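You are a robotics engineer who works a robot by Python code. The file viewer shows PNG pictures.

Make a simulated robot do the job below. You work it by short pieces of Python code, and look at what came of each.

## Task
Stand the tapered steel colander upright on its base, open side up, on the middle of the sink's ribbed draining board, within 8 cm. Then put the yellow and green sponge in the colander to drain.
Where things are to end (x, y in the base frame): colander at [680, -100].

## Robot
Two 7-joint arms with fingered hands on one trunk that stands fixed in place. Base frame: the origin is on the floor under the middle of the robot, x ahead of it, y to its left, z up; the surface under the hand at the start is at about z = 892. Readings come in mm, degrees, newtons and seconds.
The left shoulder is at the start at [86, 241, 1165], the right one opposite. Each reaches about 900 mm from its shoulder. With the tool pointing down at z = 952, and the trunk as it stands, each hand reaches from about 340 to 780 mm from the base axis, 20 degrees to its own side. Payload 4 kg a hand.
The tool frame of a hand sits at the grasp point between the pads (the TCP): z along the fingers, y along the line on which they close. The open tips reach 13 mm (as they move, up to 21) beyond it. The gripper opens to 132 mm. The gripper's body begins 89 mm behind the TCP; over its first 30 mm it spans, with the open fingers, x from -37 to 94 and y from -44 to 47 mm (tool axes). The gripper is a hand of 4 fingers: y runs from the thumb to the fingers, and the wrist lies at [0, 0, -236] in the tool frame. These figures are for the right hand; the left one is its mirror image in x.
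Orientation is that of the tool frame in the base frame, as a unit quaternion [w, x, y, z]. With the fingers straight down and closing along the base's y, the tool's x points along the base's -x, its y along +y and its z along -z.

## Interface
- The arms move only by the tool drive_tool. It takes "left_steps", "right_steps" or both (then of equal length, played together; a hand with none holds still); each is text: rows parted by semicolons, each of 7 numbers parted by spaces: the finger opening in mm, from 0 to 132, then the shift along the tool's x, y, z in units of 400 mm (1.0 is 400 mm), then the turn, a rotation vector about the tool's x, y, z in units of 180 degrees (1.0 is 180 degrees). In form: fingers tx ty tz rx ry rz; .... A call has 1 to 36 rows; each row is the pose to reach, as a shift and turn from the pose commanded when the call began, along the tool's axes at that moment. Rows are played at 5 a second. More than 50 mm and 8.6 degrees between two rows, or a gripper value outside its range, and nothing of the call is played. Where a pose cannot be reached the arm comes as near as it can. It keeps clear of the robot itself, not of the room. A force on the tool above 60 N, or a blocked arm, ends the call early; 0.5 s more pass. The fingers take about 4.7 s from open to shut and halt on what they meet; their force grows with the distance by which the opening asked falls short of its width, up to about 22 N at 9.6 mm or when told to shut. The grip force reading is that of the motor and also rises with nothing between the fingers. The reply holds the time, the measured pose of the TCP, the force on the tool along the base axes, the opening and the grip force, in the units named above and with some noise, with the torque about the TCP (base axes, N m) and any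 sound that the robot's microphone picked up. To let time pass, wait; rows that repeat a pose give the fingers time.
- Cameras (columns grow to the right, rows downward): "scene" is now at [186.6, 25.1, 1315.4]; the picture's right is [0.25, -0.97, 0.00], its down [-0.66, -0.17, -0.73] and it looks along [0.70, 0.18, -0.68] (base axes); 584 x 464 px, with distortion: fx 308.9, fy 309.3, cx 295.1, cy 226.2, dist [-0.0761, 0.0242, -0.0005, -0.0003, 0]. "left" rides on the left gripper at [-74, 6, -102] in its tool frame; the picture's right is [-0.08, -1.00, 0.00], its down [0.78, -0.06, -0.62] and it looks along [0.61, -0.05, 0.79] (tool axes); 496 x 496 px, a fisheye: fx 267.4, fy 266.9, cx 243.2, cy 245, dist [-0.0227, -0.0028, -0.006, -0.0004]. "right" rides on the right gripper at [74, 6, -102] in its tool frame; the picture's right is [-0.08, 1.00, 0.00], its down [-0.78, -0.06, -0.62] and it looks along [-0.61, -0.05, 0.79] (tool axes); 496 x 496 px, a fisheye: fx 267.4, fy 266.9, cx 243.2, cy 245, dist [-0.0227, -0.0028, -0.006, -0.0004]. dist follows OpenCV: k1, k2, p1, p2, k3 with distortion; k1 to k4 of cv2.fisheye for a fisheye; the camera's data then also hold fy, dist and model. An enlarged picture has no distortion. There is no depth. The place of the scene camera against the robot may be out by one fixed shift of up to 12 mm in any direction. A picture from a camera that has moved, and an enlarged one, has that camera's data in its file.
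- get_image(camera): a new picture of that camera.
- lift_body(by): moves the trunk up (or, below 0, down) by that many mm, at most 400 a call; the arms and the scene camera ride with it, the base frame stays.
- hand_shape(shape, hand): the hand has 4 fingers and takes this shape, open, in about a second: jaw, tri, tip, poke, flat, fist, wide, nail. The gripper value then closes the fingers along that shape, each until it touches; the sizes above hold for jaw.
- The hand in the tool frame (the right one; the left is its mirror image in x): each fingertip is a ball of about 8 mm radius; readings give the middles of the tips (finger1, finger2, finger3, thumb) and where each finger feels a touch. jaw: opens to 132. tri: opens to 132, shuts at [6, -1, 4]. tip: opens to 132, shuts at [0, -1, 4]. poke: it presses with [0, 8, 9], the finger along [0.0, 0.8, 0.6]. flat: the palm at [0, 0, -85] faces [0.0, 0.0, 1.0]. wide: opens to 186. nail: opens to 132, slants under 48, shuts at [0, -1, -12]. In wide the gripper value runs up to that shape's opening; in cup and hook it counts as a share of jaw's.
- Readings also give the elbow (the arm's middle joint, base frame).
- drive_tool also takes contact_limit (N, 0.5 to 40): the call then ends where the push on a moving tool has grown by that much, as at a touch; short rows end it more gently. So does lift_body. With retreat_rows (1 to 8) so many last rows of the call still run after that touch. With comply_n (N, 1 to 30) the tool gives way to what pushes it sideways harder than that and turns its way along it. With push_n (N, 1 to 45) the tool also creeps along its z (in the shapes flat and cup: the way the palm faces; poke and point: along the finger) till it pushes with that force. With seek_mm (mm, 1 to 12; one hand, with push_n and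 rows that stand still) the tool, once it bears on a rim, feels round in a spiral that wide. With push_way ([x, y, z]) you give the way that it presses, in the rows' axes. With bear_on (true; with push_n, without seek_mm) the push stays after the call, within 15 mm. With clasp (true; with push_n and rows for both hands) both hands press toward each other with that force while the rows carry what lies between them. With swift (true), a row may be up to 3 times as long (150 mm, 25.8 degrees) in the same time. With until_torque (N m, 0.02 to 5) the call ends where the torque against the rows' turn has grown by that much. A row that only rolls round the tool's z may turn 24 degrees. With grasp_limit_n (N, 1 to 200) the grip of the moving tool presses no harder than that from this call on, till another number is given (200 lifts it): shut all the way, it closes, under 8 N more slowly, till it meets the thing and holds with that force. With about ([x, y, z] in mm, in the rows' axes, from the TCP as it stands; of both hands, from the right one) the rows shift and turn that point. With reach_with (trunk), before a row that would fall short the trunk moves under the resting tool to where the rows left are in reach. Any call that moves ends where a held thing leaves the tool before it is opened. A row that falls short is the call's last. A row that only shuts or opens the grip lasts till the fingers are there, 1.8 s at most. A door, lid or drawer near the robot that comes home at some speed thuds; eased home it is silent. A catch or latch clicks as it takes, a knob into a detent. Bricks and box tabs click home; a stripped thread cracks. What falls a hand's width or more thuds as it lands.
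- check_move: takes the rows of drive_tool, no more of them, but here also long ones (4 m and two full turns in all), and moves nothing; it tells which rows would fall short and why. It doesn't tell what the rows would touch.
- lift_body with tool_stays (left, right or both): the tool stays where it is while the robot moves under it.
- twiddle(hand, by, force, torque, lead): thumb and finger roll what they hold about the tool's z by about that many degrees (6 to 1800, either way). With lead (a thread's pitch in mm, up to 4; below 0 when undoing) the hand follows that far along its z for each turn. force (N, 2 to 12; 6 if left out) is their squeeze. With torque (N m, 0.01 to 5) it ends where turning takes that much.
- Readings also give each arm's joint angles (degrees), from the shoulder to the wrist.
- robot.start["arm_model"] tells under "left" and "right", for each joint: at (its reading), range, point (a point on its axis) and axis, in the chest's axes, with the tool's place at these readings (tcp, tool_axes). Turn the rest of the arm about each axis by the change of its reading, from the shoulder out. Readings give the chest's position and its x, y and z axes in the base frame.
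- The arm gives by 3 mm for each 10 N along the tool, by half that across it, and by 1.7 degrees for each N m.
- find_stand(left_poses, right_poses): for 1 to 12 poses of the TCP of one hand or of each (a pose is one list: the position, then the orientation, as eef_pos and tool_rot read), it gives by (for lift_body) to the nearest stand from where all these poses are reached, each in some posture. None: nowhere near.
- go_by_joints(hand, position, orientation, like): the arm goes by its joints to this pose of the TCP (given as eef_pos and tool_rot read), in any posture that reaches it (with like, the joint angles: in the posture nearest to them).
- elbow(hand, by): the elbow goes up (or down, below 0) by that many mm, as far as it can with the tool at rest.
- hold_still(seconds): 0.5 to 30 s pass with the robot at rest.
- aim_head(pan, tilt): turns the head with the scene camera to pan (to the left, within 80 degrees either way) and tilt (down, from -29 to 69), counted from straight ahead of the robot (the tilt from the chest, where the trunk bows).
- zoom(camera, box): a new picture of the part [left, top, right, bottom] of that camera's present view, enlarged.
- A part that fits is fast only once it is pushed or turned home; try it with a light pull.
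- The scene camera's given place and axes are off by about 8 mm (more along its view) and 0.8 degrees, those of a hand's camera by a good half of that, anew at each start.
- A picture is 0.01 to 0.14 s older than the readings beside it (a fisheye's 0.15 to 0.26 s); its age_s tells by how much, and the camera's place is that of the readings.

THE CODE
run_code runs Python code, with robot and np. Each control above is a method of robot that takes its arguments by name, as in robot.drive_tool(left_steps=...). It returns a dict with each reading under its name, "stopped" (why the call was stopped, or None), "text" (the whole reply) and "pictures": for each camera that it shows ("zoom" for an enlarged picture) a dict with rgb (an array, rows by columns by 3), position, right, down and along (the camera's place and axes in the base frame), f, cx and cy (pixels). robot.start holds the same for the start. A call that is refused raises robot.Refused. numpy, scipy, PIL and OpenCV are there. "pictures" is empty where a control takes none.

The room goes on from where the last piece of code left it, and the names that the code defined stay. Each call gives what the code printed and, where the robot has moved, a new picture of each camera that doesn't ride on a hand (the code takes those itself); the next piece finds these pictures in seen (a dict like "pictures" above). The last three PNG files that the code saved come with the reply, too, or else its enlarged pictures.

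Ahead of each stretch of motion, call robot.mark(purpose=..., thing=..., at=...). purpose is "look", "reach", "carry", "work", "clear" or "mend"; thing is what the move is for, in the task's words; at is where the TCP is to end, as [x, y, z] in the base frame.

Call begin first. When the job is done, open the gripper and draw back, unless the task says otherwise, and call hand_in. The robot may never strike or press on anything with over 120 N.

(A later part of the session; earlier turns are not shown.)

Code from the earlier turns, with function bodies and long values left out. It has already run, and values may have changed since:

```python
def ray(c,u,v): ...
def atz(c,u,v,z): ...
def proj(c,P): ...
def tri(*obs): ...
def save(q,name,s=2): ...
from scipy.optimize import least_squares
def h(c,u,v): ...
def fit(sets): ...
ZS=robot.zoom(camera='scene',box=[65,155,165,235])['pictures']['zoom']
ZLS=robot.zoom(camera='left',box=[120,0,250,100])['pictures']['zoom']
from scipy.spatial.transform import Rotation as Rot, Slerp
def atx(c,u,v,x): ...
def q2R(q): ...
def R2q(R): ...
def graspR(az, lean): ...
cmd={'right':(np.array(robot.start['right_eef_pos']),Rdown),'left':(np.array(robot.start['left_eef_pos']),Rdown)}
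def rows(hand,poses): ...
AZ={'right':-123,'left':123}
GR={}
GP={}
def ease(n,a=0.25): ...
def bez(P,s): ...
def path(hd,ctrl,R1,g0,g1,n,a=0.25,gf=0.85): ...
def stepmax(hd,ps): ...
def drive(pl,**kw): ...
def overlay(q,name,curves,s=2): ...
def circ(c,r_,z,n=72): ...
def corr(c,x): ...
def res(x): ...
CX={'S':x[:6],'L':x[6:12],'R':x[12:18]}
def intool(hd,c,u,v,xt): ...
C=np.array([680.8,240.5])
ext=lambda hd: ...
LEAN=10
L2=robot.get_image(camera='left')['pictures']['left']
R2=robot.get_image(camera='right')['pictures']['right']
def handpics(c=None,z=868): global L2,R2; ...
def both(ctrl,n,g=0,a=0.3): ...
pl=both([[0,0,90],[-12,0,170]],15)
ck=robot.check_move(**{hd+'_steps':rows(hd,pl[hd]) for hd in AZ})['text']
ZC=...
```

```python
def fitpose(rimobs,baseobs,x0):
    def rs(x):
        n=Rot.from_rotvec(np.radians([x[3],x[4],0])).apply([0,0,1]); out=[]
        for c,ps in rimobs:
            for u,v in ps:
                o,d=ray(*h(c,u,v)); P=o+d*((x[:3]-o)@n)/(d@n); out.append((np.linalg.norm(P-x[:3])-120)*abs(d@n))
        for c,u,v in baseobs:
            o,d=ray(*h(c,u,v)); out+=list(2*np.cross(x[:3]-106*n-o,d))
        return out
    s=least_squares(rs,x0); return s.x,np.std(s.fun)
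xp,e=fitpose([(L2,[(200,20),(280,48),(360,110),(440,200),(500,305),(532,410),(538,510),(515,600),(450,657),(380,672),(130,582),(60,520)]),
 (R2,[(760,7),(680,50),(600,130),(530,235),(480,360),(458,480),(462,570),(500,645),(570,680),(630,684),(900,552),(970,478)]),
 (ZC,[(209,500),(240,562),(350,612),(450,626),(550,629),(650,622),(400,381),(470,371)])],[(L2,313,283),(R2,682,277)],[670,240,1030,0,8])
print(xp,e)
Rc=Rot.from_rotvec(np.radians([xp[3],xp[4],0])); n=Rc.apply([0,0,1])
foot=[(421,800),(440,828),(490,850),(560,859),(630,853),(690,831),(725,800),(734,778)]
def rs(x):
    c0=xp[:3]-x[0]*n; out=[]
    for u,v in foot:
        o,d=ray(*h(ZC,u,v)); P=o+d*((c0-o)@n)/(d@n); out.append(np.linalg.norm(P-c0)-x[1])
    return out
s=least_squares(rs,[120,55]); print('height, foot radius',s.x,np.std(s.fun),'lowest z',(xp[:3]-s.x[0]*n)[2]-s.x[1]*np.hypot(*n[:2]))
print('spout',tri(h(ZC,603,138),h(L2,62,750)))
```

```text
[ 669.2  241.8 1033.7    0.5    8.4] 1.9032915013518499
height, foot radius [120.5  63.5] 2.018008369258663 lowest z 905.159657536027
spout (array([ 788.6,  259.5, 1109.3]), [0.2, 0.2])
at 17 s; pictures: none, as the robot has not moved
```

```python
def rigid(pivot,ctrl,rv,n,g=0,a=0.25,rf=0.5):
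    s=ease(n,a); P=bez([pivot]+ctrl,s); out={hd:[] for hd in AZ}
    for i in range(n):
        t=min(1,(i+1)/n/rf); t=t*t*(3-2*t); Q=Rot.from_rotvec(np.radians(rv)*t)
        for hd in AZ: out[hd].append((g,P[i]+Q.apply(cmd[hd][0]-pivot),Q*cmd[hd][1]))
    return out
pl=rigid(xp[:3],[[655,215,1062],[660,-90,1062],[680,-100,1034]],np.array([0,-8.4,0]),22,rf=0.4)
ck=robot.check_move(**{hd+'_steps':rows(hd,pl[hd]) for hd in AZ})['text']; print(ck,[stepmax(hd,pl[hd]) for hd in AZ])
if ck.startswith('every row'):
    robot.mark(purpose='carry',thing='tapered steel colander',at=[float(a) for a in pl['right'][-1][1]-[0,0,18]])
    r=drive(pl)
    handpics([680,-100],1034)
    ZC=corr(robot.zoom(camera='scene',box=[330,90,560,270])['pictures']['zoom'],CX['S']); overlay(ZC,'zc.png',[circ([680,-100],120,1034),circ([680,-100],63.5,1034-120.5)])
```

```text
every row is in reach
left fingertips at the last pose, as now bent (base frame): [[611.0, -33.0, 1008.0], [629.0, -18.0, 1010.0], [648.0, -6.0, 1013.0], [621.0, -6.0, 1008.0]]
right fingertips at the last pose, as now bent (base frame): [[611.0, -170.0, 1008.0], [629.0, -184.0, 1011.0], [648.0, -196.0, 1014.0], [620.0, -198.0, 1008.0]] [(np.float64(21.26223304170081), np.float64(1.4249154770848986)), (np.float64(21.262233041700824), np.float64(1.4249154770848986))]
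right err [ 0.6 -1.2  1. ] 0.49
left err [-0.4 -1.   0. ] 0.18
clock: 22.1
left_eef_pos: [623.3, -12.2, 1011.9]
left_tool_rot: [0.105, 0.951, 0.275, 0.094]
left_ft_force: [-1.0, 3.5, -1.5]
left_torque: [-0.1, 0.13, 0.06]
left_gripper_width: 4.3
left_grip_force: 22.1
left_shape: jaw
left_fingertips: [[-22.6, 10.4, 3.7], [0.0, 6.6, 4.4], [23.7, 7.9, 3.8], [0.1, -7.9, 1.4]]
left_touch: [[-24.7, 4.3, 4.0], [-0.4, 0.9, 2.9], [24.8, 2.1, 4.3], [-0.4, -2.2, 3.0]]
left_joint angles: [146.0, -10.7, 25.0, 83.1, -11.1, -39.0, -25.7]
left_elbow: [331.8, 164.6, 1397.3]
right_eef_pos: [624.3, -192.7, 1012.9]
right_tool_rot: [0.091, 0.278, 0.951, 0.103]
right_ft_force: [0.2, -2.8, -1.9]
right_torque: [0.09, 0.06, -0.09]
right_gripper_width: 5.0
right_grip_force: 21.6
right_shape: jaw
right_fingertips: [[23.3, 10.1, 4.1], [0.1, 7.4, 4.4], [-23.6, 8.5, 5.0], [-0.4, -6.5, 2.6]]
right_touch: [[24.7, 5.0, 4.0], [-0.7, 1.6, 4.2], [-23.8, 3.8, 4.0], [0.3, -0.9, 2.2]]
right_joint angles: [120.4, 42.1, 70.7, 95.5, -79.1, -69.6, -6.3]
right_elbow: [346.1, -451.0, 1261.6]
left joints allow a turn about the tool's z of: [180.0, -30.0]
right joints allow a turn about the tool's z of: [180.0, -160.0]
trunk travel left (down, up): [-179.0, 172.0]
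chest position: [67.5, 0.6, 1167.7]
chest axes: [[0.9903, 0.0, -0.1387], [0.0, 1.0, 0.0001], [0.1387, -0.0001, 0.9903]]
head pan, tilt: [14.7, 43.2]
at 22 s; pictures: scene, l1.png, r1.png, zc.png
```

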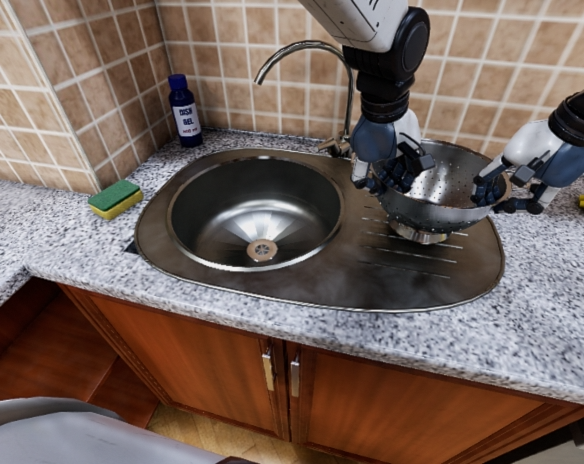

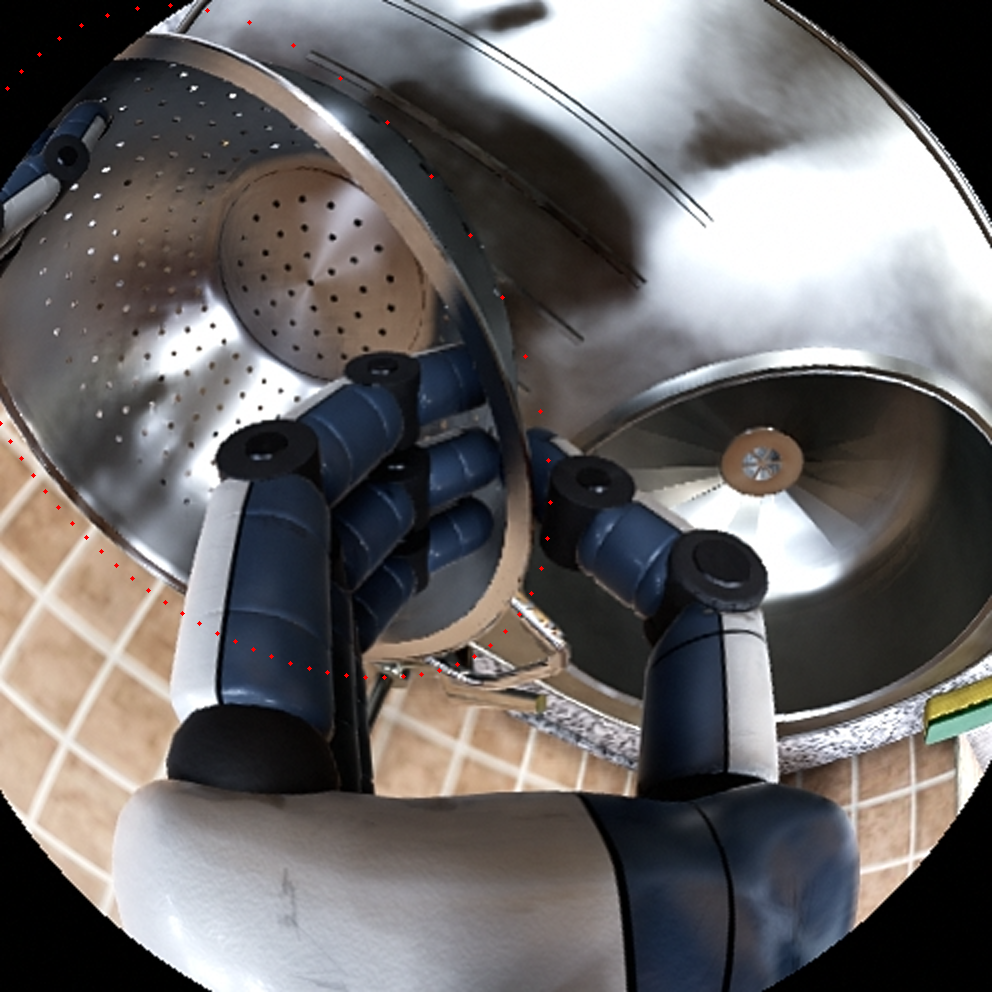

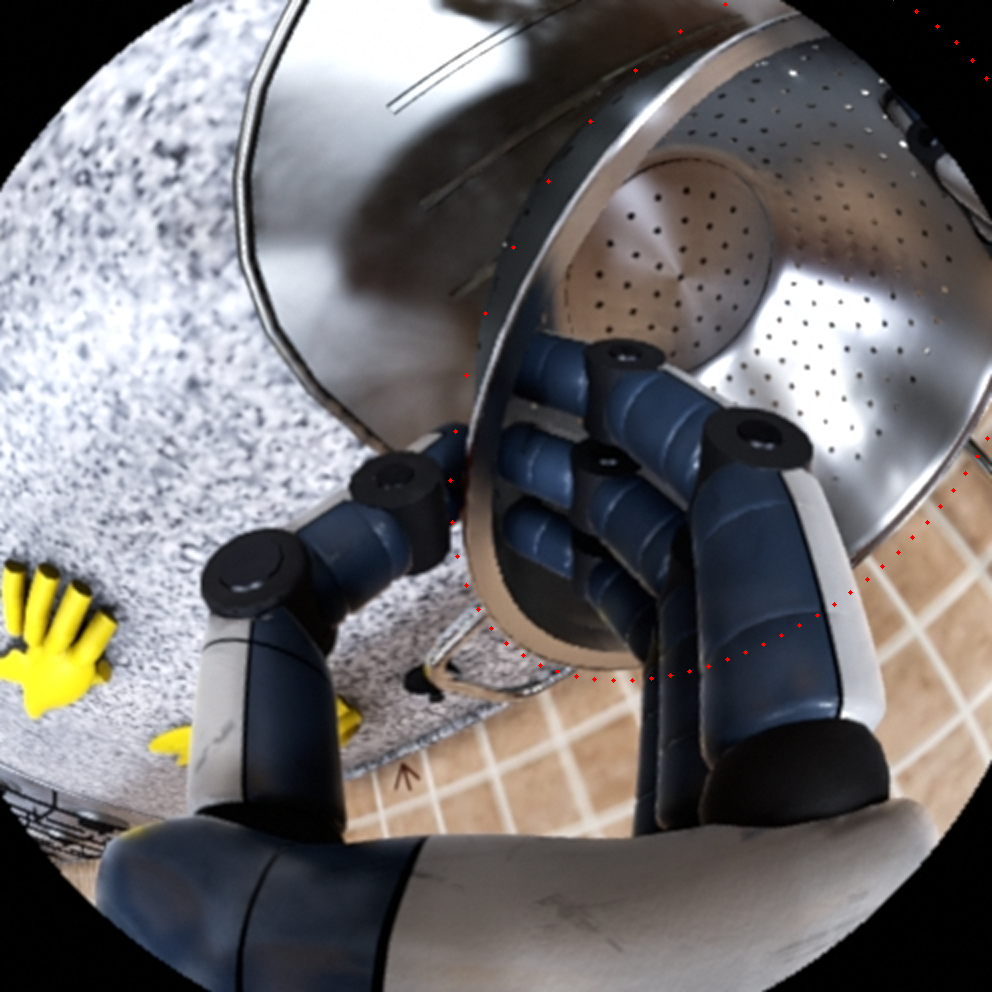

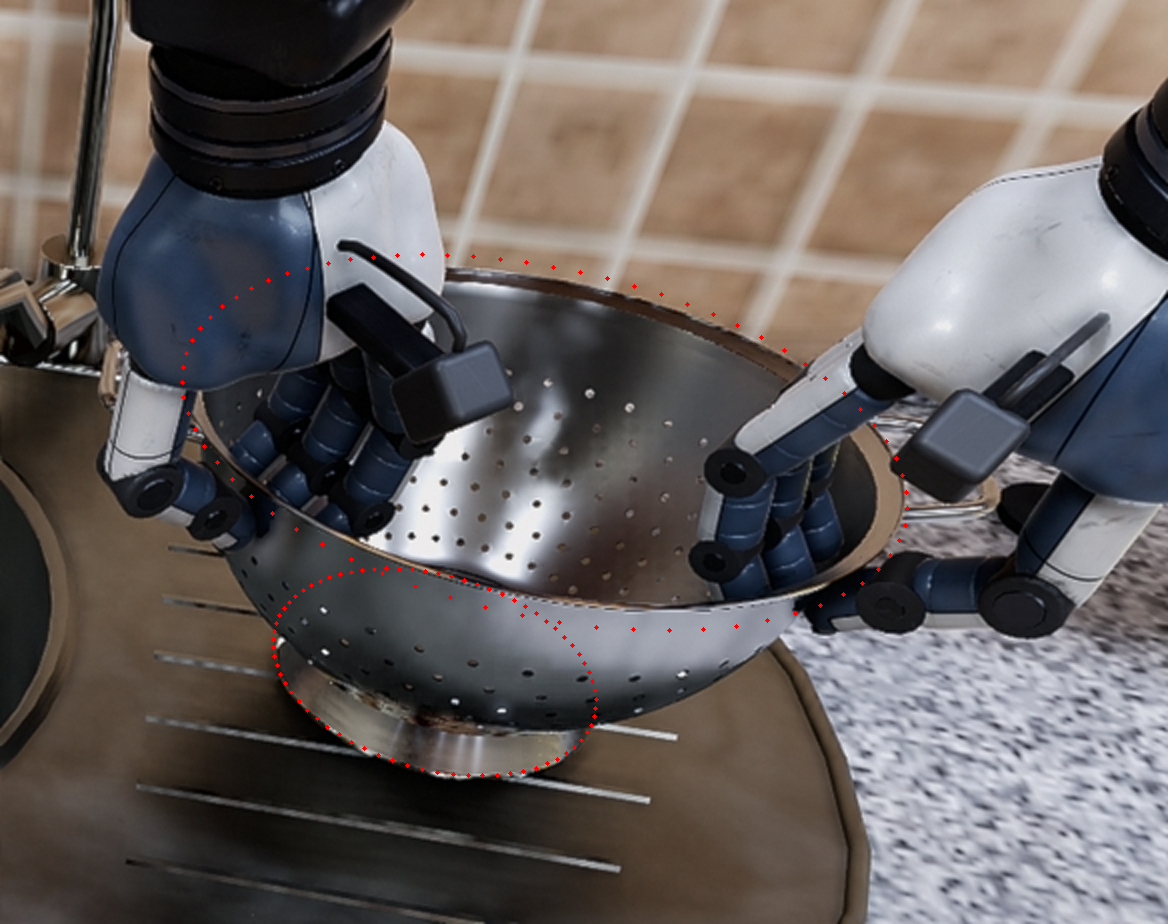

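```python
piv=(cmd['left'][0]+cmd['right'][0])/2
pl=rigid(piv,[piv+[0,1,-32]],np.array([0,-4,0]),11,a=0.15,rf=0.45)
ck=robot.check_move(**{hd+'_steps':rows(hd,pl[hd]) for hd in AZ})['text']; print(ck)
if ck.startswith('every row'):
    r=drive(pl,contact_limit=2.5)
    handpics([680,-100],1013)
    ZC=corr(robot.zoom(camera='scene',box=[330,90,560,270])['pictures']['zoom'],CX['S']); overlay(ZC,'zc.png',[circ([680,-100],120,1013),circ([680,-100],63.5,892)])
```

```text
every row is in reach
left fingertips at the last pose, as now bent (base frame): [[611.0, -32.0, 975.0], [629.0, -17.0, 978.0], [648.0, -6.0, 983.0], [621.0, -5.0, 976.0]]
right fingertips at the last pose, as now bent (base frame): [[611.0, -169.0, 975.0], [629.0, -183.0, 979.0], [649.0, -195.0, 982.0], [621.0, -196.0, 977.0]]
right err [ 0.5 -2.1 16.3] 0.21
left err [-0.7 -0.6 15.2] 0.25
clock: 24.1
left_eef_pos: [623.0, -10.8, 995.1]
left_tool_rot: [0.113, 0.947, 0.271, 0.126]
left_ft_force: [0.1, 2.0, -1.8]
left_torque: [-0.07, 0.08, 0.12]
left_gripper_width: 4.4
left_grip_force: 21.9
left_shape: jaw
left_fingertips: [[-22.6, 10.4, 3.7], [0.0, 6.6, 4.4], [23.7, 7.9, 3.8], [0.1, -7.9, 1.4]]
left_touch: [[-24.9, 4.8, 4.0], [0.0, 1.0, 3.7], [25.5, 2.1, 4.0], [0.7, -1.3, 3.3]]
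left_joint angles: [146.6, -12.4, 23.5, 87.7, -12.0, -30.9, -24.1]
left_elbow: [325.5, 158.7, 1398.3]
right_eef_pos: [624.2, -192.6, 996.2]
right_tool_rot: [0.128, 0.273, 0.947, 0.112]
right_ft_force: [0.0, -1.5, -1.5]
right_torque: [0.09, 0.11, -0.12]
right_gripper_width: 5.0
right_grip_force: 22.2
right_shape: jaw
right_fingertips: [[23.2, 11.2, 3.6], [0.1, 7.4, 4.4], [-23.6, 8.5, 5.0], [1.2, -7.7, 1.2]]
right_touch: [[25.6, 5.2, 3.7], [0.5, 1.6, 3.5], [-23.3, 3.1, 3.4], [-0.6, -0.7, 1.5]]
right_joint angles: [118.6, 43.9, 70.4, 100.2, -86.0, -65.6, -2.3]
right_elbow: [336.7, -458.4, 1250.4]
left joints allow a turn about the tool's z of: [180.0, -20.0]
right joints allow a turn about the tool's z of: [170.0, -170.0]
trunk travel left (down, up): [-180.0, 171.0]
chest position: [65.5, -0.2, 1169.2]
chest axes: [[0.9907, 0.0, -0.1362], [0.0, 1.0, 0.0], [0.1362, 0.0, 0.9907]]
head pan, tilt: [14.7, 43.2]
stopped in row 7 (left hand): the force on the tool changed by as much as was asked; the commanded pose now lies on the row's line, as far along as the tool got
at 24 s; pictures: scene, l1.png, r1.png, zc.png
```

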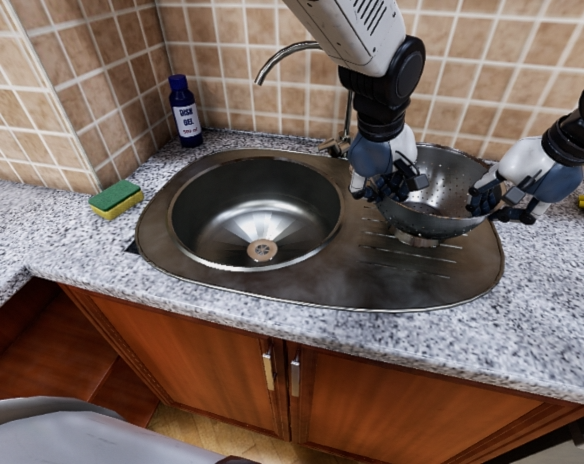

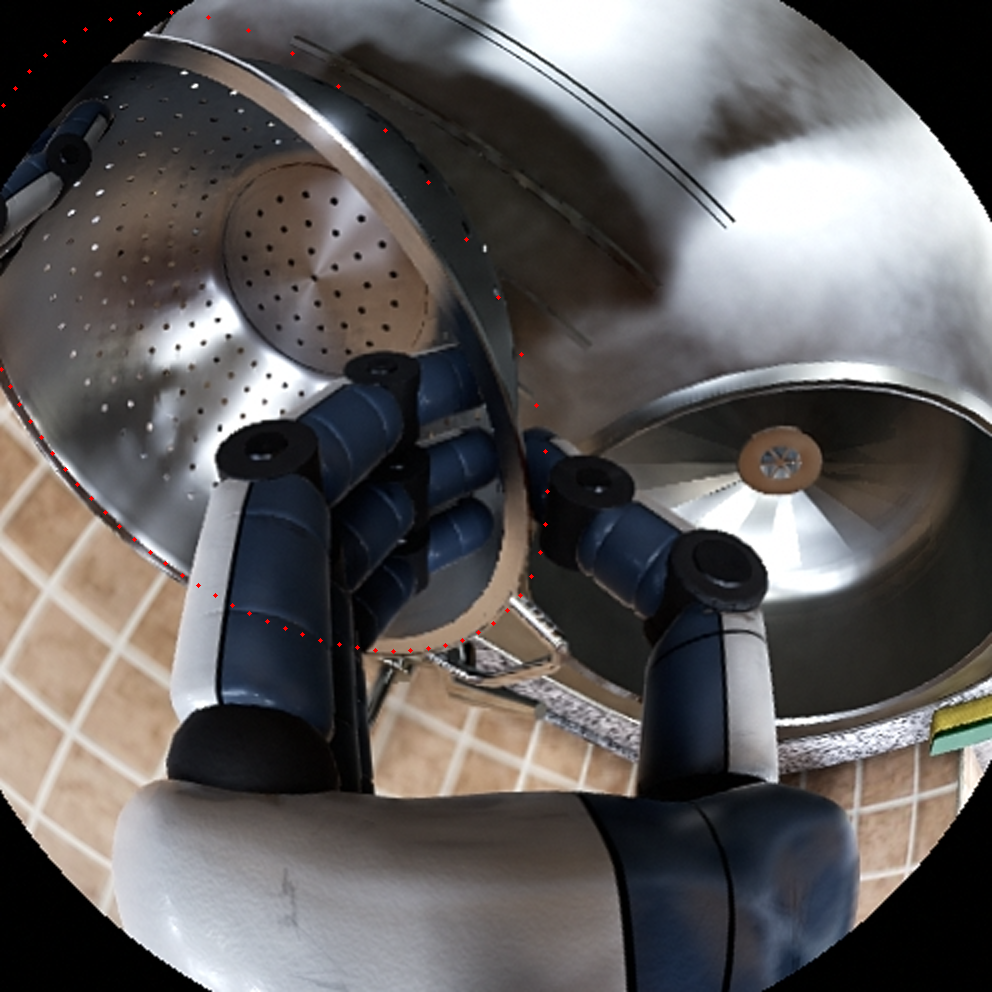

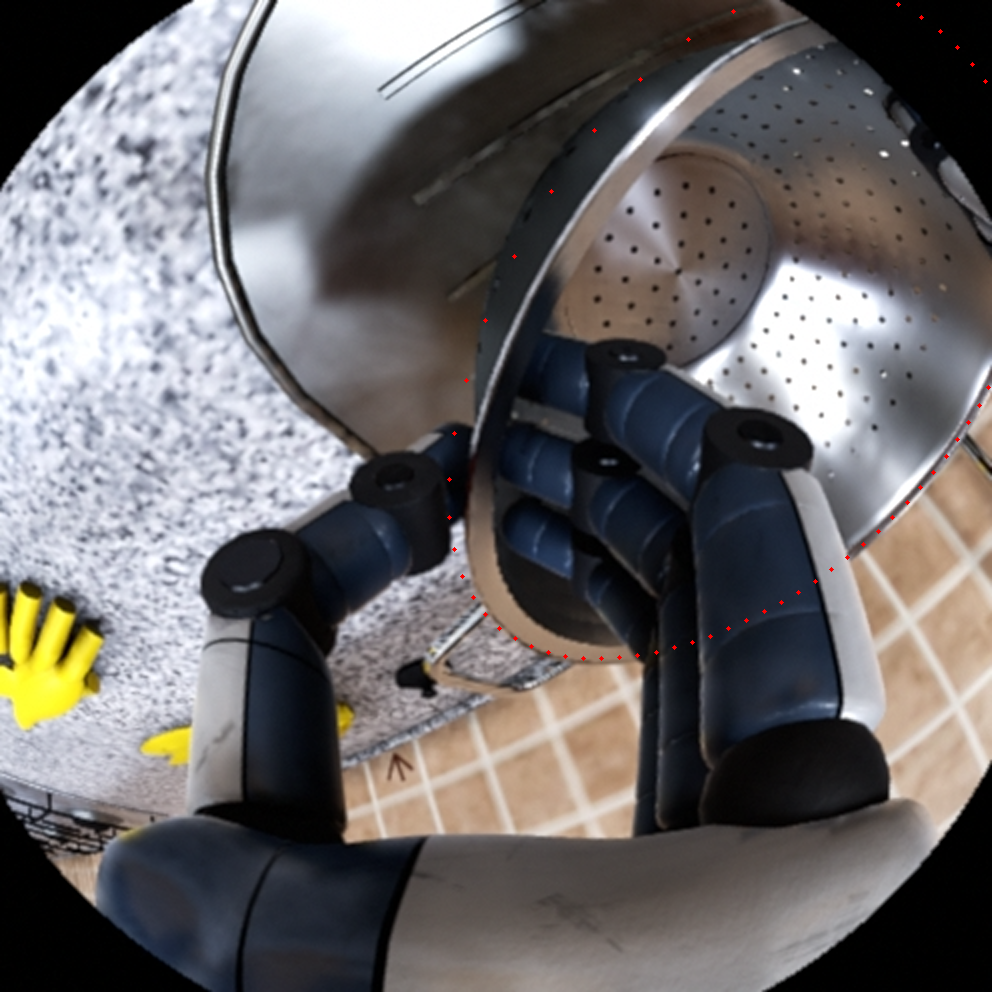

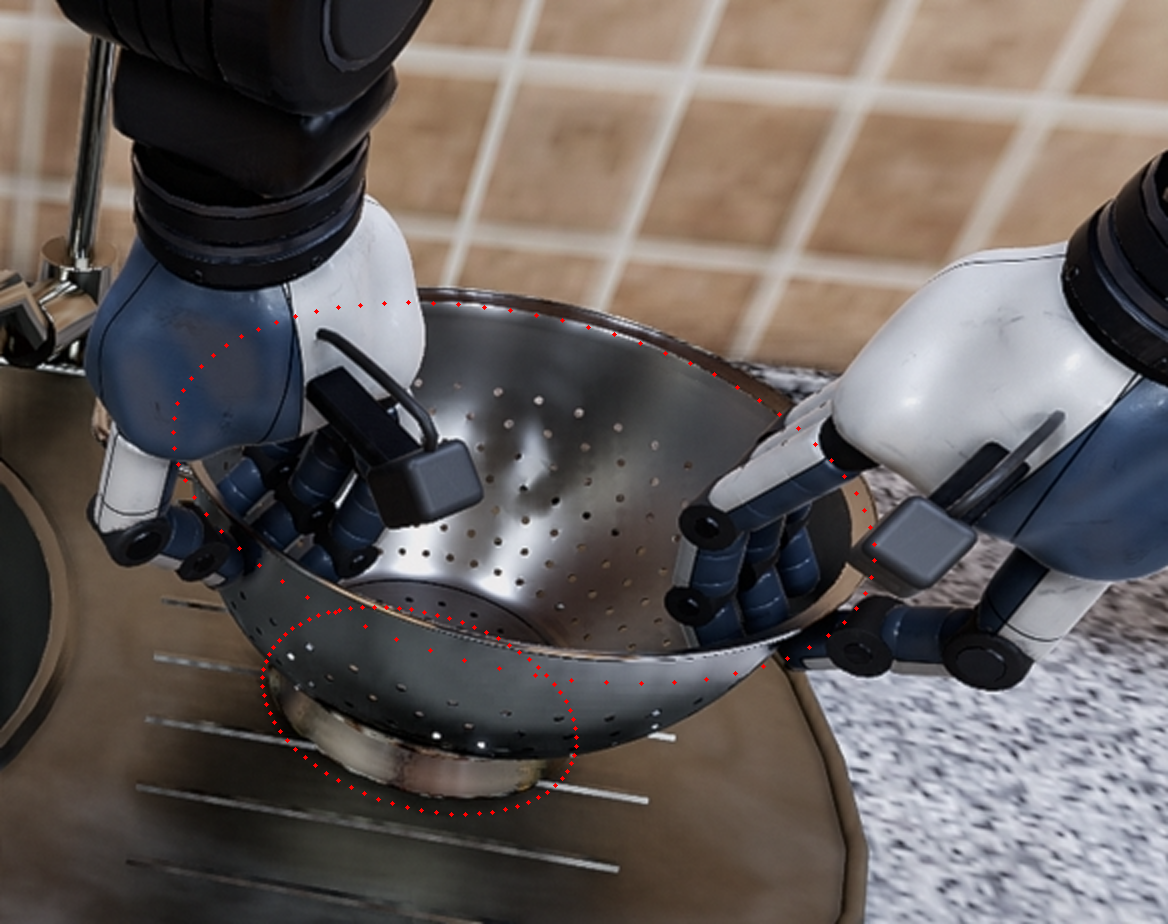

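```python
def online(pl,start):
    for hd,ps in pl.items():
        a=start[hd]; b=ps[-1][1]; d=(b-a)/np.linalg.norm(b-a)
        cmd[hd]=(a+d*((np.array(r[hd+'_eef_pos'])-a)@d),ps[-1][2])
online(pl,{hd:pl[hd][-5][1] for hd in AZ}); print(cmd['left'][0],cmd['right'][0])
st={hd:cmd[hd][0].copy() for hd in AZ}
pl={hd:[(0,cmd[hd][0]+[0,0,-2.0*(i+1)],cmd[hd][1]) for i in range(7)] for hd in AZ}
r=drive(pl,contact_limit=5)
if r['stopped']: online(pl,st)
handpics([683,-100],1016)
ZC=corr(robot.zoom(camera='scene',box=[330,90,560,270])['pictures']['zoom'],CX['S']); overlay(ZC,'zc.png',[circ([683,-100],120,1016)])
```

```text
[623.7 -10.6 995.1] [ 623.7 -191.   996.3]
right err [ 0.1 -1.7 13.4] 0.18
left err [-0.5 -0.9 14.8] 0.06
clock: 25.3
left_eef_pos: [623.2, -11.5, 995.9]
left_tool_rot: [0.114, 0.947, 0.272, 0.128]
left_ft_force: [0.5, 1.3, 0.9]
left_torque: [-0.08, 0.04, 0.05]
left_gripper_width: 4.4
left_grip_force: 22.1
left_shape: jaw
left_fingertips: [[-22.9, 10.6, 5.4], [0.0, 6.6, 4.4], [23.7, 7.9, 3.8], [0.1, -7.9, 1.4]]
left_touch: [[-24.7, 5.0, 4.5], [-0.8, 1.5, 2.6], [26.0, 2.3, 3.6], [0.1, -1.9, 2.2]]
left_joint angles: [146.7, -12.4, 23.5, 87.9, -12.0, -30.6, -24.1]
left_elbow: [325.5, 158.7, 1398.3]
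right_eef_pos: [623.8, -192.7, 995.7]
right_tool_rot: [0.129, 0.273, 0.947, 0.113]
right_ft_force: [0.7, -1.8, 0.8]
right_torque: [0.12, 0.04, -0.08]
right_gripper_width: 5.3
right_grip_force: 22.2
right_shape: jaw
right_fingertips: [[23.2, 11.2, 3.6], [0.1, 7.4, 4.4], [-23.6, 8.5, 5.0], [1.2, -7.7, 1.2]]
right_touch: [[24.2, 6.1, 3.9], [-0.4, 1.8, 3.9], [-22.8, 2.4, 4.3], [-0.4, -0.6, 1.9]]
right_joint angles: [118.8, 44.0, 70.2, 100.4, -86.1, -65.4, -2.1]
right_elbow: [336.7, -458.4, 1250.4]
left joints allow a turn about the tool's z of: [180.0, -20.0]
right joints allow a turn about the tool's z of: [170.0, -170.0]
trunk travel left (down, up): [-181.0, 171.0]
chest position: [65.4, -0.2, 1169.2]
chest axes: [[0.9907, 0.0, -0.1361], [0.0, 1.0, 0.0], [0.1361, 0.0, 0.9907]]
head pan, tilt: [14.7, 43.2]
stopped in row 3 (left hand): the force on the tool changed by as much as was asked; the commanded pose now lies on the row's line, as far along as the tool got
at 25 s; pictures: scene, l1.png, r1.png, zc.png
```

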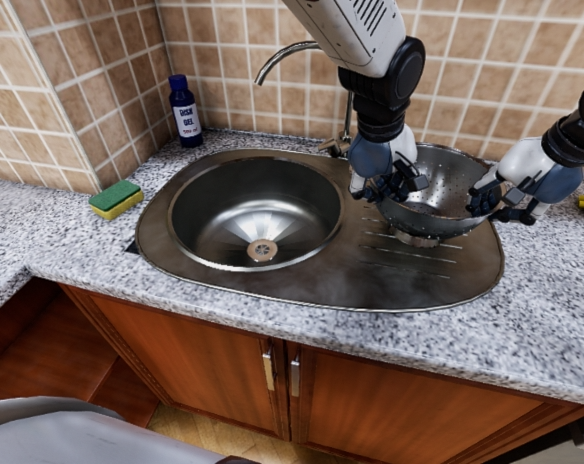

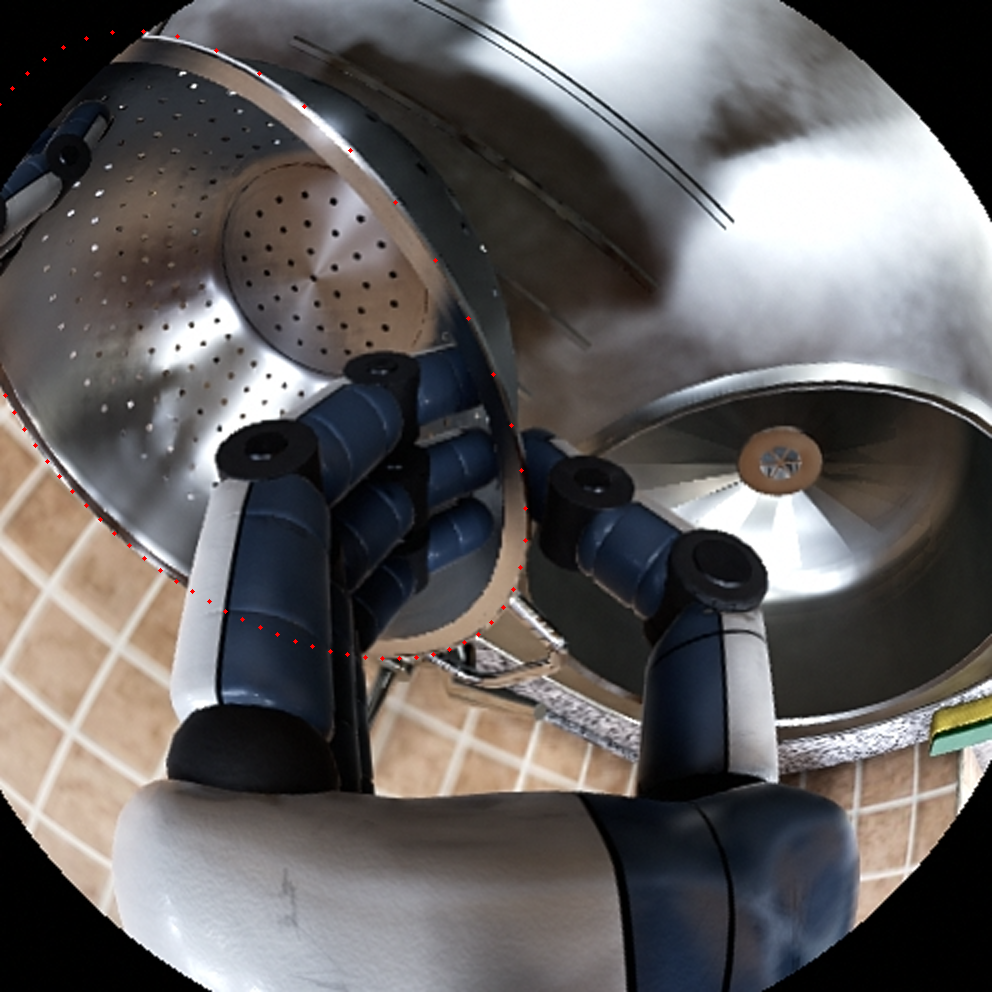

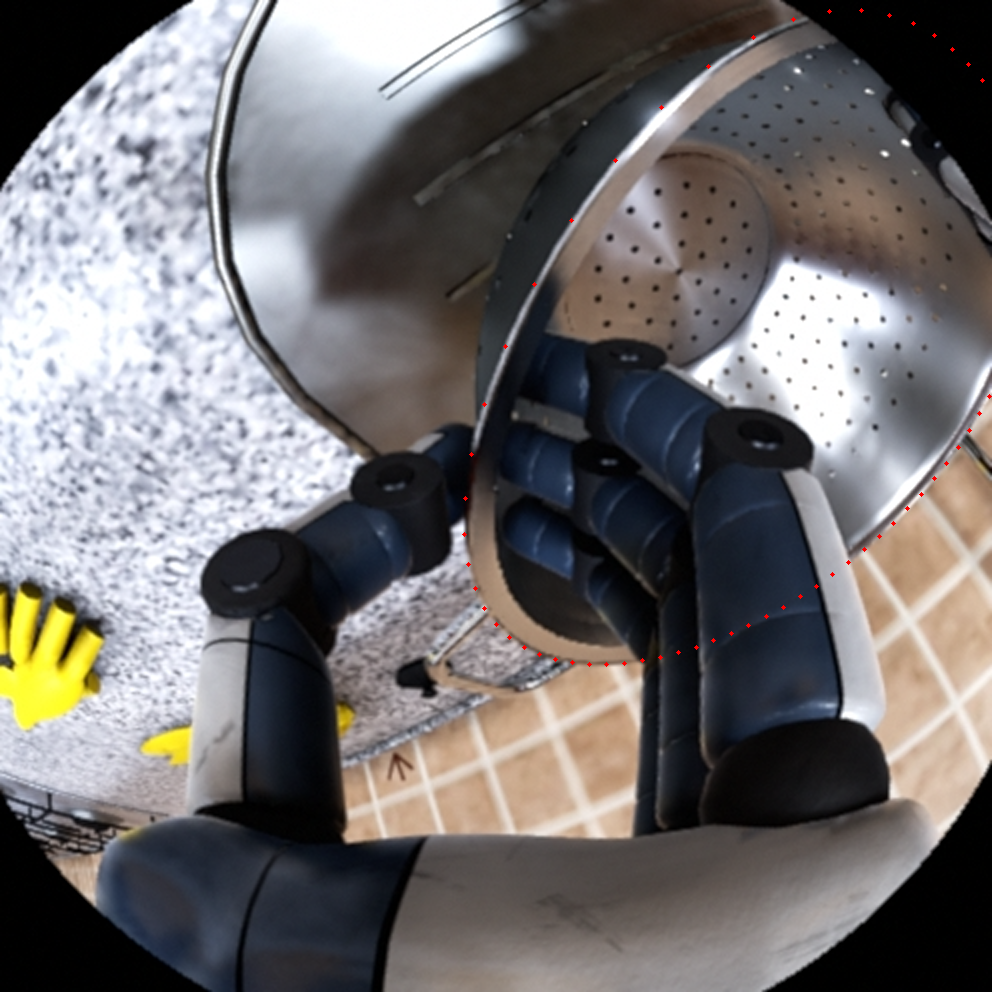

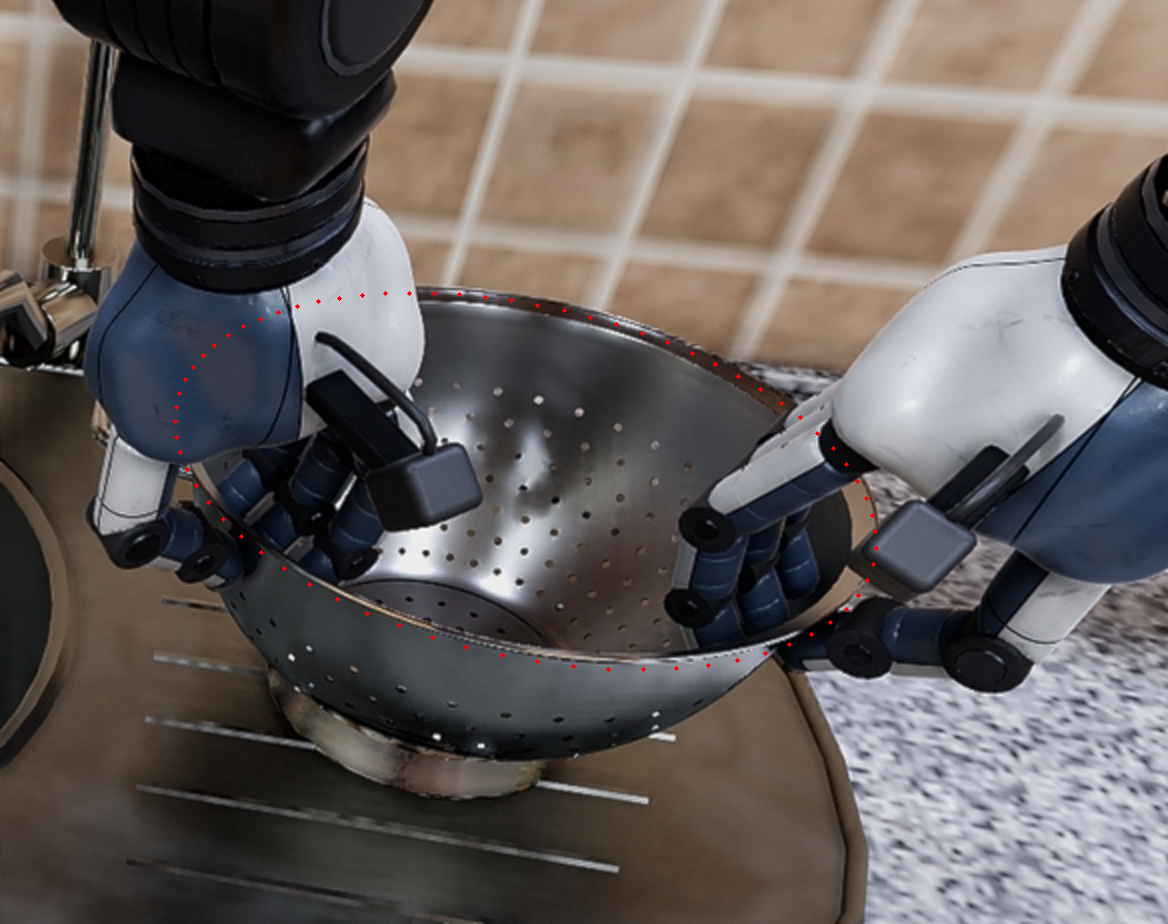

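```python
robot.mark(purpose='clear',thing='tapered steel colander',at=[520.,-330.,1120.])
pl={hd:[(g,)+cmd[hd] for g in (12,18,24,30,36,42,48,52)] for hd in AZ}
r=drive(pl)
cZLS=corr(ZLS,CX['L']); cZS=corr(ZS,CX['S'])
print('wall',atz(*h(cZLS,318,326),892),atz(*h(cZLS,260,0),892),atz(*h(cZLS,0,280),892))
for nm,ps in (('left',[(386,20),(368,590)]),('near',[(400,660),(620,757)]),('right',[(663,730),(755,220)]),('far',[(560,4),(720,107)])):
    P=np.array([atz(*h(cZLS,u,v),920)[:2] for u,v in ps]); d=P[1]-P[0]
    a=np.array([np.cos(np.radians(-14.5)),np.sin(np.radians(-14.5))]); b=np.array([-a[1],a[0]])
    print(nm,np.degrees(np.arctan2(d[1],d[0])).round(1),(P-[597.4,540.2])@a,(P-[597.4,540.2])@b)
def handR(azy,lx,ly):
    # tool y toward azimuth azy; wrist leans lx toward the thumb side and ly toward the left hand's camera side
    R,_=graspR(azy+180,lx); return R*Rot.from_rotvec([0,np.radians(ly),0])
print(handR(-14.5,0,8).apply([0,0,-236]))
for azy in (-15,-30,-45):
    for lx in (0,5,10,15,20):
        R=handR(azy,lx,3)
        print(azy,lx,robot.find_stand(left_poses=[[684,-100,938]+R2q(R)])['text'][:100],'|',robot.check_move(left_steps=rows('left',[(90,[684,-100,1060],R),(90,[684,-100,938],R)]),right_steps=rows('right',[(90,[520,-330,1120],cmd['right'][1])]*2))['text'].split('\n')[0][:150])
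```

```text
right err [0.  0.2 0.6] 0.18
left err [-0.7 -0.7  1.5] 0.23
clock: 29.2
left_eef_pos: [623.0, -11.3, 997.4]
left_tool_rot: [0.112, 0.947, 0.271, 0.128]
left_ft_force: [1.0, 0.8, 0.3]
left_mean force: [0.08, 0.22, 0.17]
left_torque: [0.0, -0.01, 0.03]
left_gripper_width: 50.7
left_grip_force: 0.0
left_shape: jaw
left_fingertips: [[-22.7, 34.0, 5.8], [0.3, 33.0, 5.8], [22.2, 34.4, 5.4], [0.0, -34.8, 4.1]]
left_joint angles: [146.6, -12.6, 23.4, 87.8, -12.1, -30.6, -24.1]
left_elbow: [325.8, 156.3, 1397.3]
right_eef_pos: [623.7, -190.8, 996.3]
right_tool_rot: [0.129, 0.273, 0.947, 0.113]
right_ft_force: [-0.3, 0.9, -0.3]
right_mean force: [0.05, -0.35, 0.29]
right_torque: [0.02, 0.02, -0.01]
right_gripper_width: 50.5
right_grip_force: 0.1
right_shape: jaw
right_fingertips: [[22.4, 33.2, 5.5], [-0.1, 32.8, 5.7], [-22.9, 32.6, 4.5], [-0.5, -34.6, 4.6]]
right_joint angles: [118.8, 43.8, 70.1, 100.4, -86.1, -65.3, -2.0]
right_elbow: [337.6, -456.9, 1252.6]
left joints allow a turn about the tool's z of: [180.0, -20.0]
right joints allow a turn about the tool's z of: [170.0, -170.0]
trunk travel left (down, up): [-181.0, 171.0]
chest position: [65.3, -0.2, 1169.3]
chest axes: [[0.9907, 0.0, -0.1359], [0.0, 1.0, 0.0], [0.1359, 0.0, 0.9907]]
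head pan, tilt: [14.7, 43.2]
wall [611.4 593.  892. ] [650.4 593.  892. ] [612.8 658.5 892. ]
left 163.9 [ 36.6 -38.1] [30.6 32.7]
near -105.3 [-47.5 -48.2] [ 25.6 -24.5]
right -16.3 [-40.1  36.7] [-33.3 -35.7]
far -107.0 [47.9 46.6] [  2.  -26.7]
[ -8.2 -31.8 233.7]
-15 0 by: None | left hand would fall short: row 1, 2 (row 1: the arm would meet the robot's body; short by 39.0 mm and 15.0 degrees; the last pose is in reach with th
-15 5 by: -100.0 | left hand would fall short: row 1, 2 (row 1: the arm would meet the robot's body; short by 30.0 mm and 11.0 degrees; the last pose is in reach with th
-15 10 by: -100.0 | left hand would fall short: row 1, 2 (row 1: the arm would meet the robot's body; short by 20.0 mm and 7.0 degrees; the last pose is in reach with the
-15 15 by: -100.0 | every row is in reach
-15 20 by: -100.0 | every row is in reach
-30 0 by: None | left hand would fall short: row 1, 2 (row 1: the arm would meet the robot's body; short by 33.0 mm and 9.0 degrees; the last pose is in reach with the
-30 5 by: -100.0 | left hand would fall short: row 1, 2 (row 1: the arm would meet the robot's body; short by 24.0 mm and 6.0 degrees; the last pose is in reach with the
-30 10 by: -100.0 | left hand would fall short: row 1, 2 (row 1: the arm would meet the robot's body; short by 8.0 mm and 2.0 degrees; the last pose is in reach with the 
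-30 15 by: -100.0 | every row is in reach
-30 20 by: -100.0 | every row is in reach
-45 0 by: None | left hand would fall short: row 1, 2 (row 1: the arm would meet the robot's body; short by 33.0 mm and 7.0 degrees; the last pose is in reach with the
-45 5 by: -100.0 | left hand would fall short: row 1, 2 (row 1: the arm would meet the robot's body; short by 24.0 mm and 4.0 degrees; the last pose is in reach with the
-45 10 by: -100.0 | left hand would fall short: row 1, 2 (row 1: the arm would meet the robot's body; short by 8.0 mm and 1.0 degrees; the last pose is in reach with the 
-45 15 by: -100.0 | every row is in reach
-45 20 by: -100.0 | every row is in reach
at 29 s; pictures: scene
```

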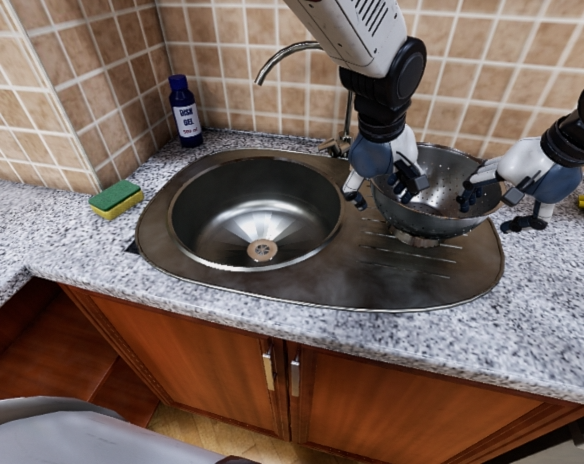

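```python
from scipy.interpolate import PchipInterpolator
CC=np.array([684.,-100.5]); 
def wpath(hd,W,R1,n,gfun,rwin=(0,1),a=0.2,sm=30):
    # polyline with rounded corners
    p0,R0_=cmd[hd]; W=np.array([p0]+list(W),float); L=np.r_[0,np.cumsum(np.linalg.norm(np.diff(W,axis=0),axis=1))]
    t=np.linspace(0,L[-1],int(L[-1])+1); Q=np.stack([np.interp(t,L,W[:,i]) for i in range(3)],1)
    k=np.hanning(2*sm+1);k/=k.sum()
    Qp=np.r_[2*Q[0]-Q[sm:0:-1],Q,2*Q[-1]-Q[-2:-sm-2:-1]]
    Q=np.stack([np.convolve(Qp[:,i],k,'valid') for i in range(3)],1)
    s=ease(n,a); rv=(R0_.inv()*R1).as_rotvec(); out=[]
    for si in s:
        u=np.clip((si-rwin[0])/(rwin[1]-rwin[0]),0,1); u=u*u*(3-2*u)
        out.append((gfun(si),np.array([np.interp(si*L[-1],t,Q[:,i]) for i in range(3)]),R0_*Rot.from_rotvec(rv*u)))
    return out
SR=handR(-16.2,5,7); SP=np.array([596.3,537.5,914]); SPRE=SP-SR.apply([0,0,80])
pl={'left':wpath('left',[[616,-1,1075],[570,120,1085],[560,420,1075],SP-SR.apply([0,0,135]),SPRE],SR,28,lambda s:52+(124-52)*np.clip((s-0.12)/0.6,0,1),rwin=(0.12,0.8),a=0.25,sm=45),
    'right':wpath('right',[[616,-201,1075],[530,-340,1110]],cmd['right'][1],16,lambda s:52,a=0.25,sm=45)}
pl['right']+= [pl['right'][-1]]*12
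rim=np.r_[circ(CC,120,1017,360),circ(CC,112,1017,360),circ(CC,108,995,360),[[CC[0]+x_,CC[1]+sg*y_,1017] for sg in (1,-1) for x_ in range(-36,30,4) for y_ in range(116,154,4)]]
for hd in pl:
    m=[]
    for g,p,R in pl[hd][:12]:
        tips=p+R.apply([[23,g/2+8,5],[0,g/2+8,5],[-23,g/2+8,5],[0,-g/2-10,4]])
        m.append(np.min(np.linalg.norm(tips[:,None]-rim[None],axis=2))-9)
    print(hd,np.array(m),stepmax(hd,pl[hd]))
print(robot.check_move(left_steps=rows('left',pl['left']+[(120,SP,SR)]),right_steps=rows('right',pl['right']+[pl['right'][-1]]))['text'])
```

```text
left [ 20.9  21.6  19.7  18.2  28.5  47.4  53.2  60.4  72.4  84.8  96.7 111.7] (np.float64(32.17367811956709), np.float64(4.624011179993505))
right [ 20.5  21.4  19.5  20.1  32.1  47.9  54.2  60.   69.9  83.3  94.8 108.1] (np.float64(20.62116974382155), np.float64(0.0))
every row is in reach
left fingertips at the last pose, as now bent (base frame): [[624.0, 506.0, 908.0], [629.0, 528.0, 911.0], [636.0, 550.0, 914.0], [564.0, 547.0, 906.0]]
right fingertips at the last pose, as now bent (base frame): [[529.0, -299.0, 1111.0], [548.0, -312.0, 1114.0], [567.0, -324.0, 1119.0], [514.0, -368.0, 1096.0]]
at 29 s; pictures: scene
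```

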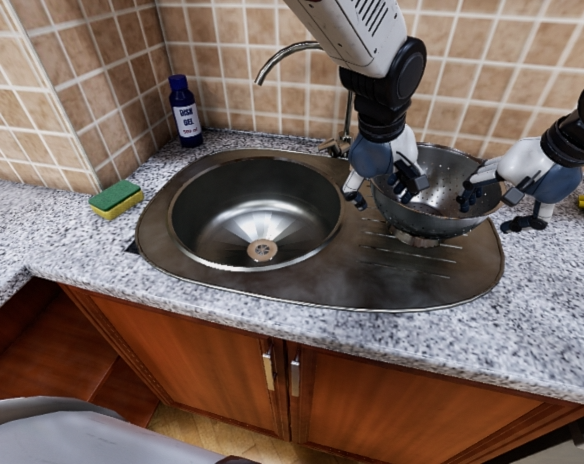

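```python
robot.mark(purpose='reach',thing='yellow and green sponge',at=[float(a) for a in SP])
r=drive(pl)
def rect(c,az,z,l=95,w=66):
    a=np.array([np.cos(np.radians(az)),np.sin(np.radians(az)),0]); b=np.array([-a[1],a[0],0]); t=np.linspace(-.5,.5,12)[:,None]; c=np.r_[c[:2],z]
    return np.r_[c+a*l*t+b*w/2,c+a*l*t-b*w/2,c+b*w*t+a*l/2,c+b*w*t-a*l/2]
L3=corr(robot.get_image(camera='left')['pictures']['left'],CX['L'])
overlay(L3,'l1.png',[rect([597,538.8],-16.2,920),np.array([[611.4,593,z_] for z_ in range(892,1200,10)])])
ZC=corr(robot.zoom(camera='scene',box=[330,110,540,270])['pictures']['zoom'],CX['S']); overlay(ZC,'zc.png',[circ(CC,120,1017),[[*CC,911]]])
R3=corr(robot.get_image(camera='right')['pictures']['right'],CX['R']); overlay(R3,'r1.png',[circ(CC,120,1017)])
```

```text
left err [ 1.4 -1.1  0.1] 0.26
right err [-0.2 -1.2  0.5] 0.18
clock: 35.1
left_eef_pos: [588.3, 529.0, 993.2]
left_tool_rot: [0.0, 0.796, 0.6, 0.076]
left_ft_force: [-0.5, -1.0, -0.7]
left_torque: [0.01, -0.03, -0.02]
left_gripper_width: 123.5
left_grip_force: 0.1
left_shape: jaw
left_fingertips: [[-22.8, 69.3, 4.2], [0.0, 70.2, 5.4], [22.2, 69.7, 5.5], [0.2, -71.8, 2.7]]
left_joint angles: [148.3, 27.7, -12.8, 79.5, -18.3, -47.5, -33.3]
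left_elbow: [300.5, 408.7, 1380.0]
right_eef_pos: [529.8, -341.2, 1110.5]
right_tool_rot: [0.129, 0.273, 0.947, 0.113]
right_ft_force: [0.3, 0.2, 0.5]
right_torque: [-0.02, 0.02, 0.01]
right_gripper_width: 50.9
right_grip_force: 0.1
right_shape: jaw
right_fingertips: [[22.4, 33.2, 5.5], [-0.1, 32.8, 5.7], [-23.0, 34.0, 6.3], [-0.5, -34.6, 4.6]]
right_joint angles: [134.7, 69.4, 74.3, 109.8, -76.7, -84.6, -17.4]
right_elbow: [206.1, -550.9, 1249.9]
left joints allow a turn about the tool's z of: [160.0, -250.0]
right joints allow a turn about the tool's z of: [190.0, -150.0]
trunk travel left (down, up): [-181.0, 171.0]
chest position: [65.1, -0.2, 1169.7]
chest axes: [[0.9908, 0.0, -0.135], [0.0, 1.0, 0.0], [0.135, 0.0, 0.9908]]
head pan, tilt: [14.7, 43.2]
at 35 s; pictures: scene, l1.png, zc.png, r1.png
```

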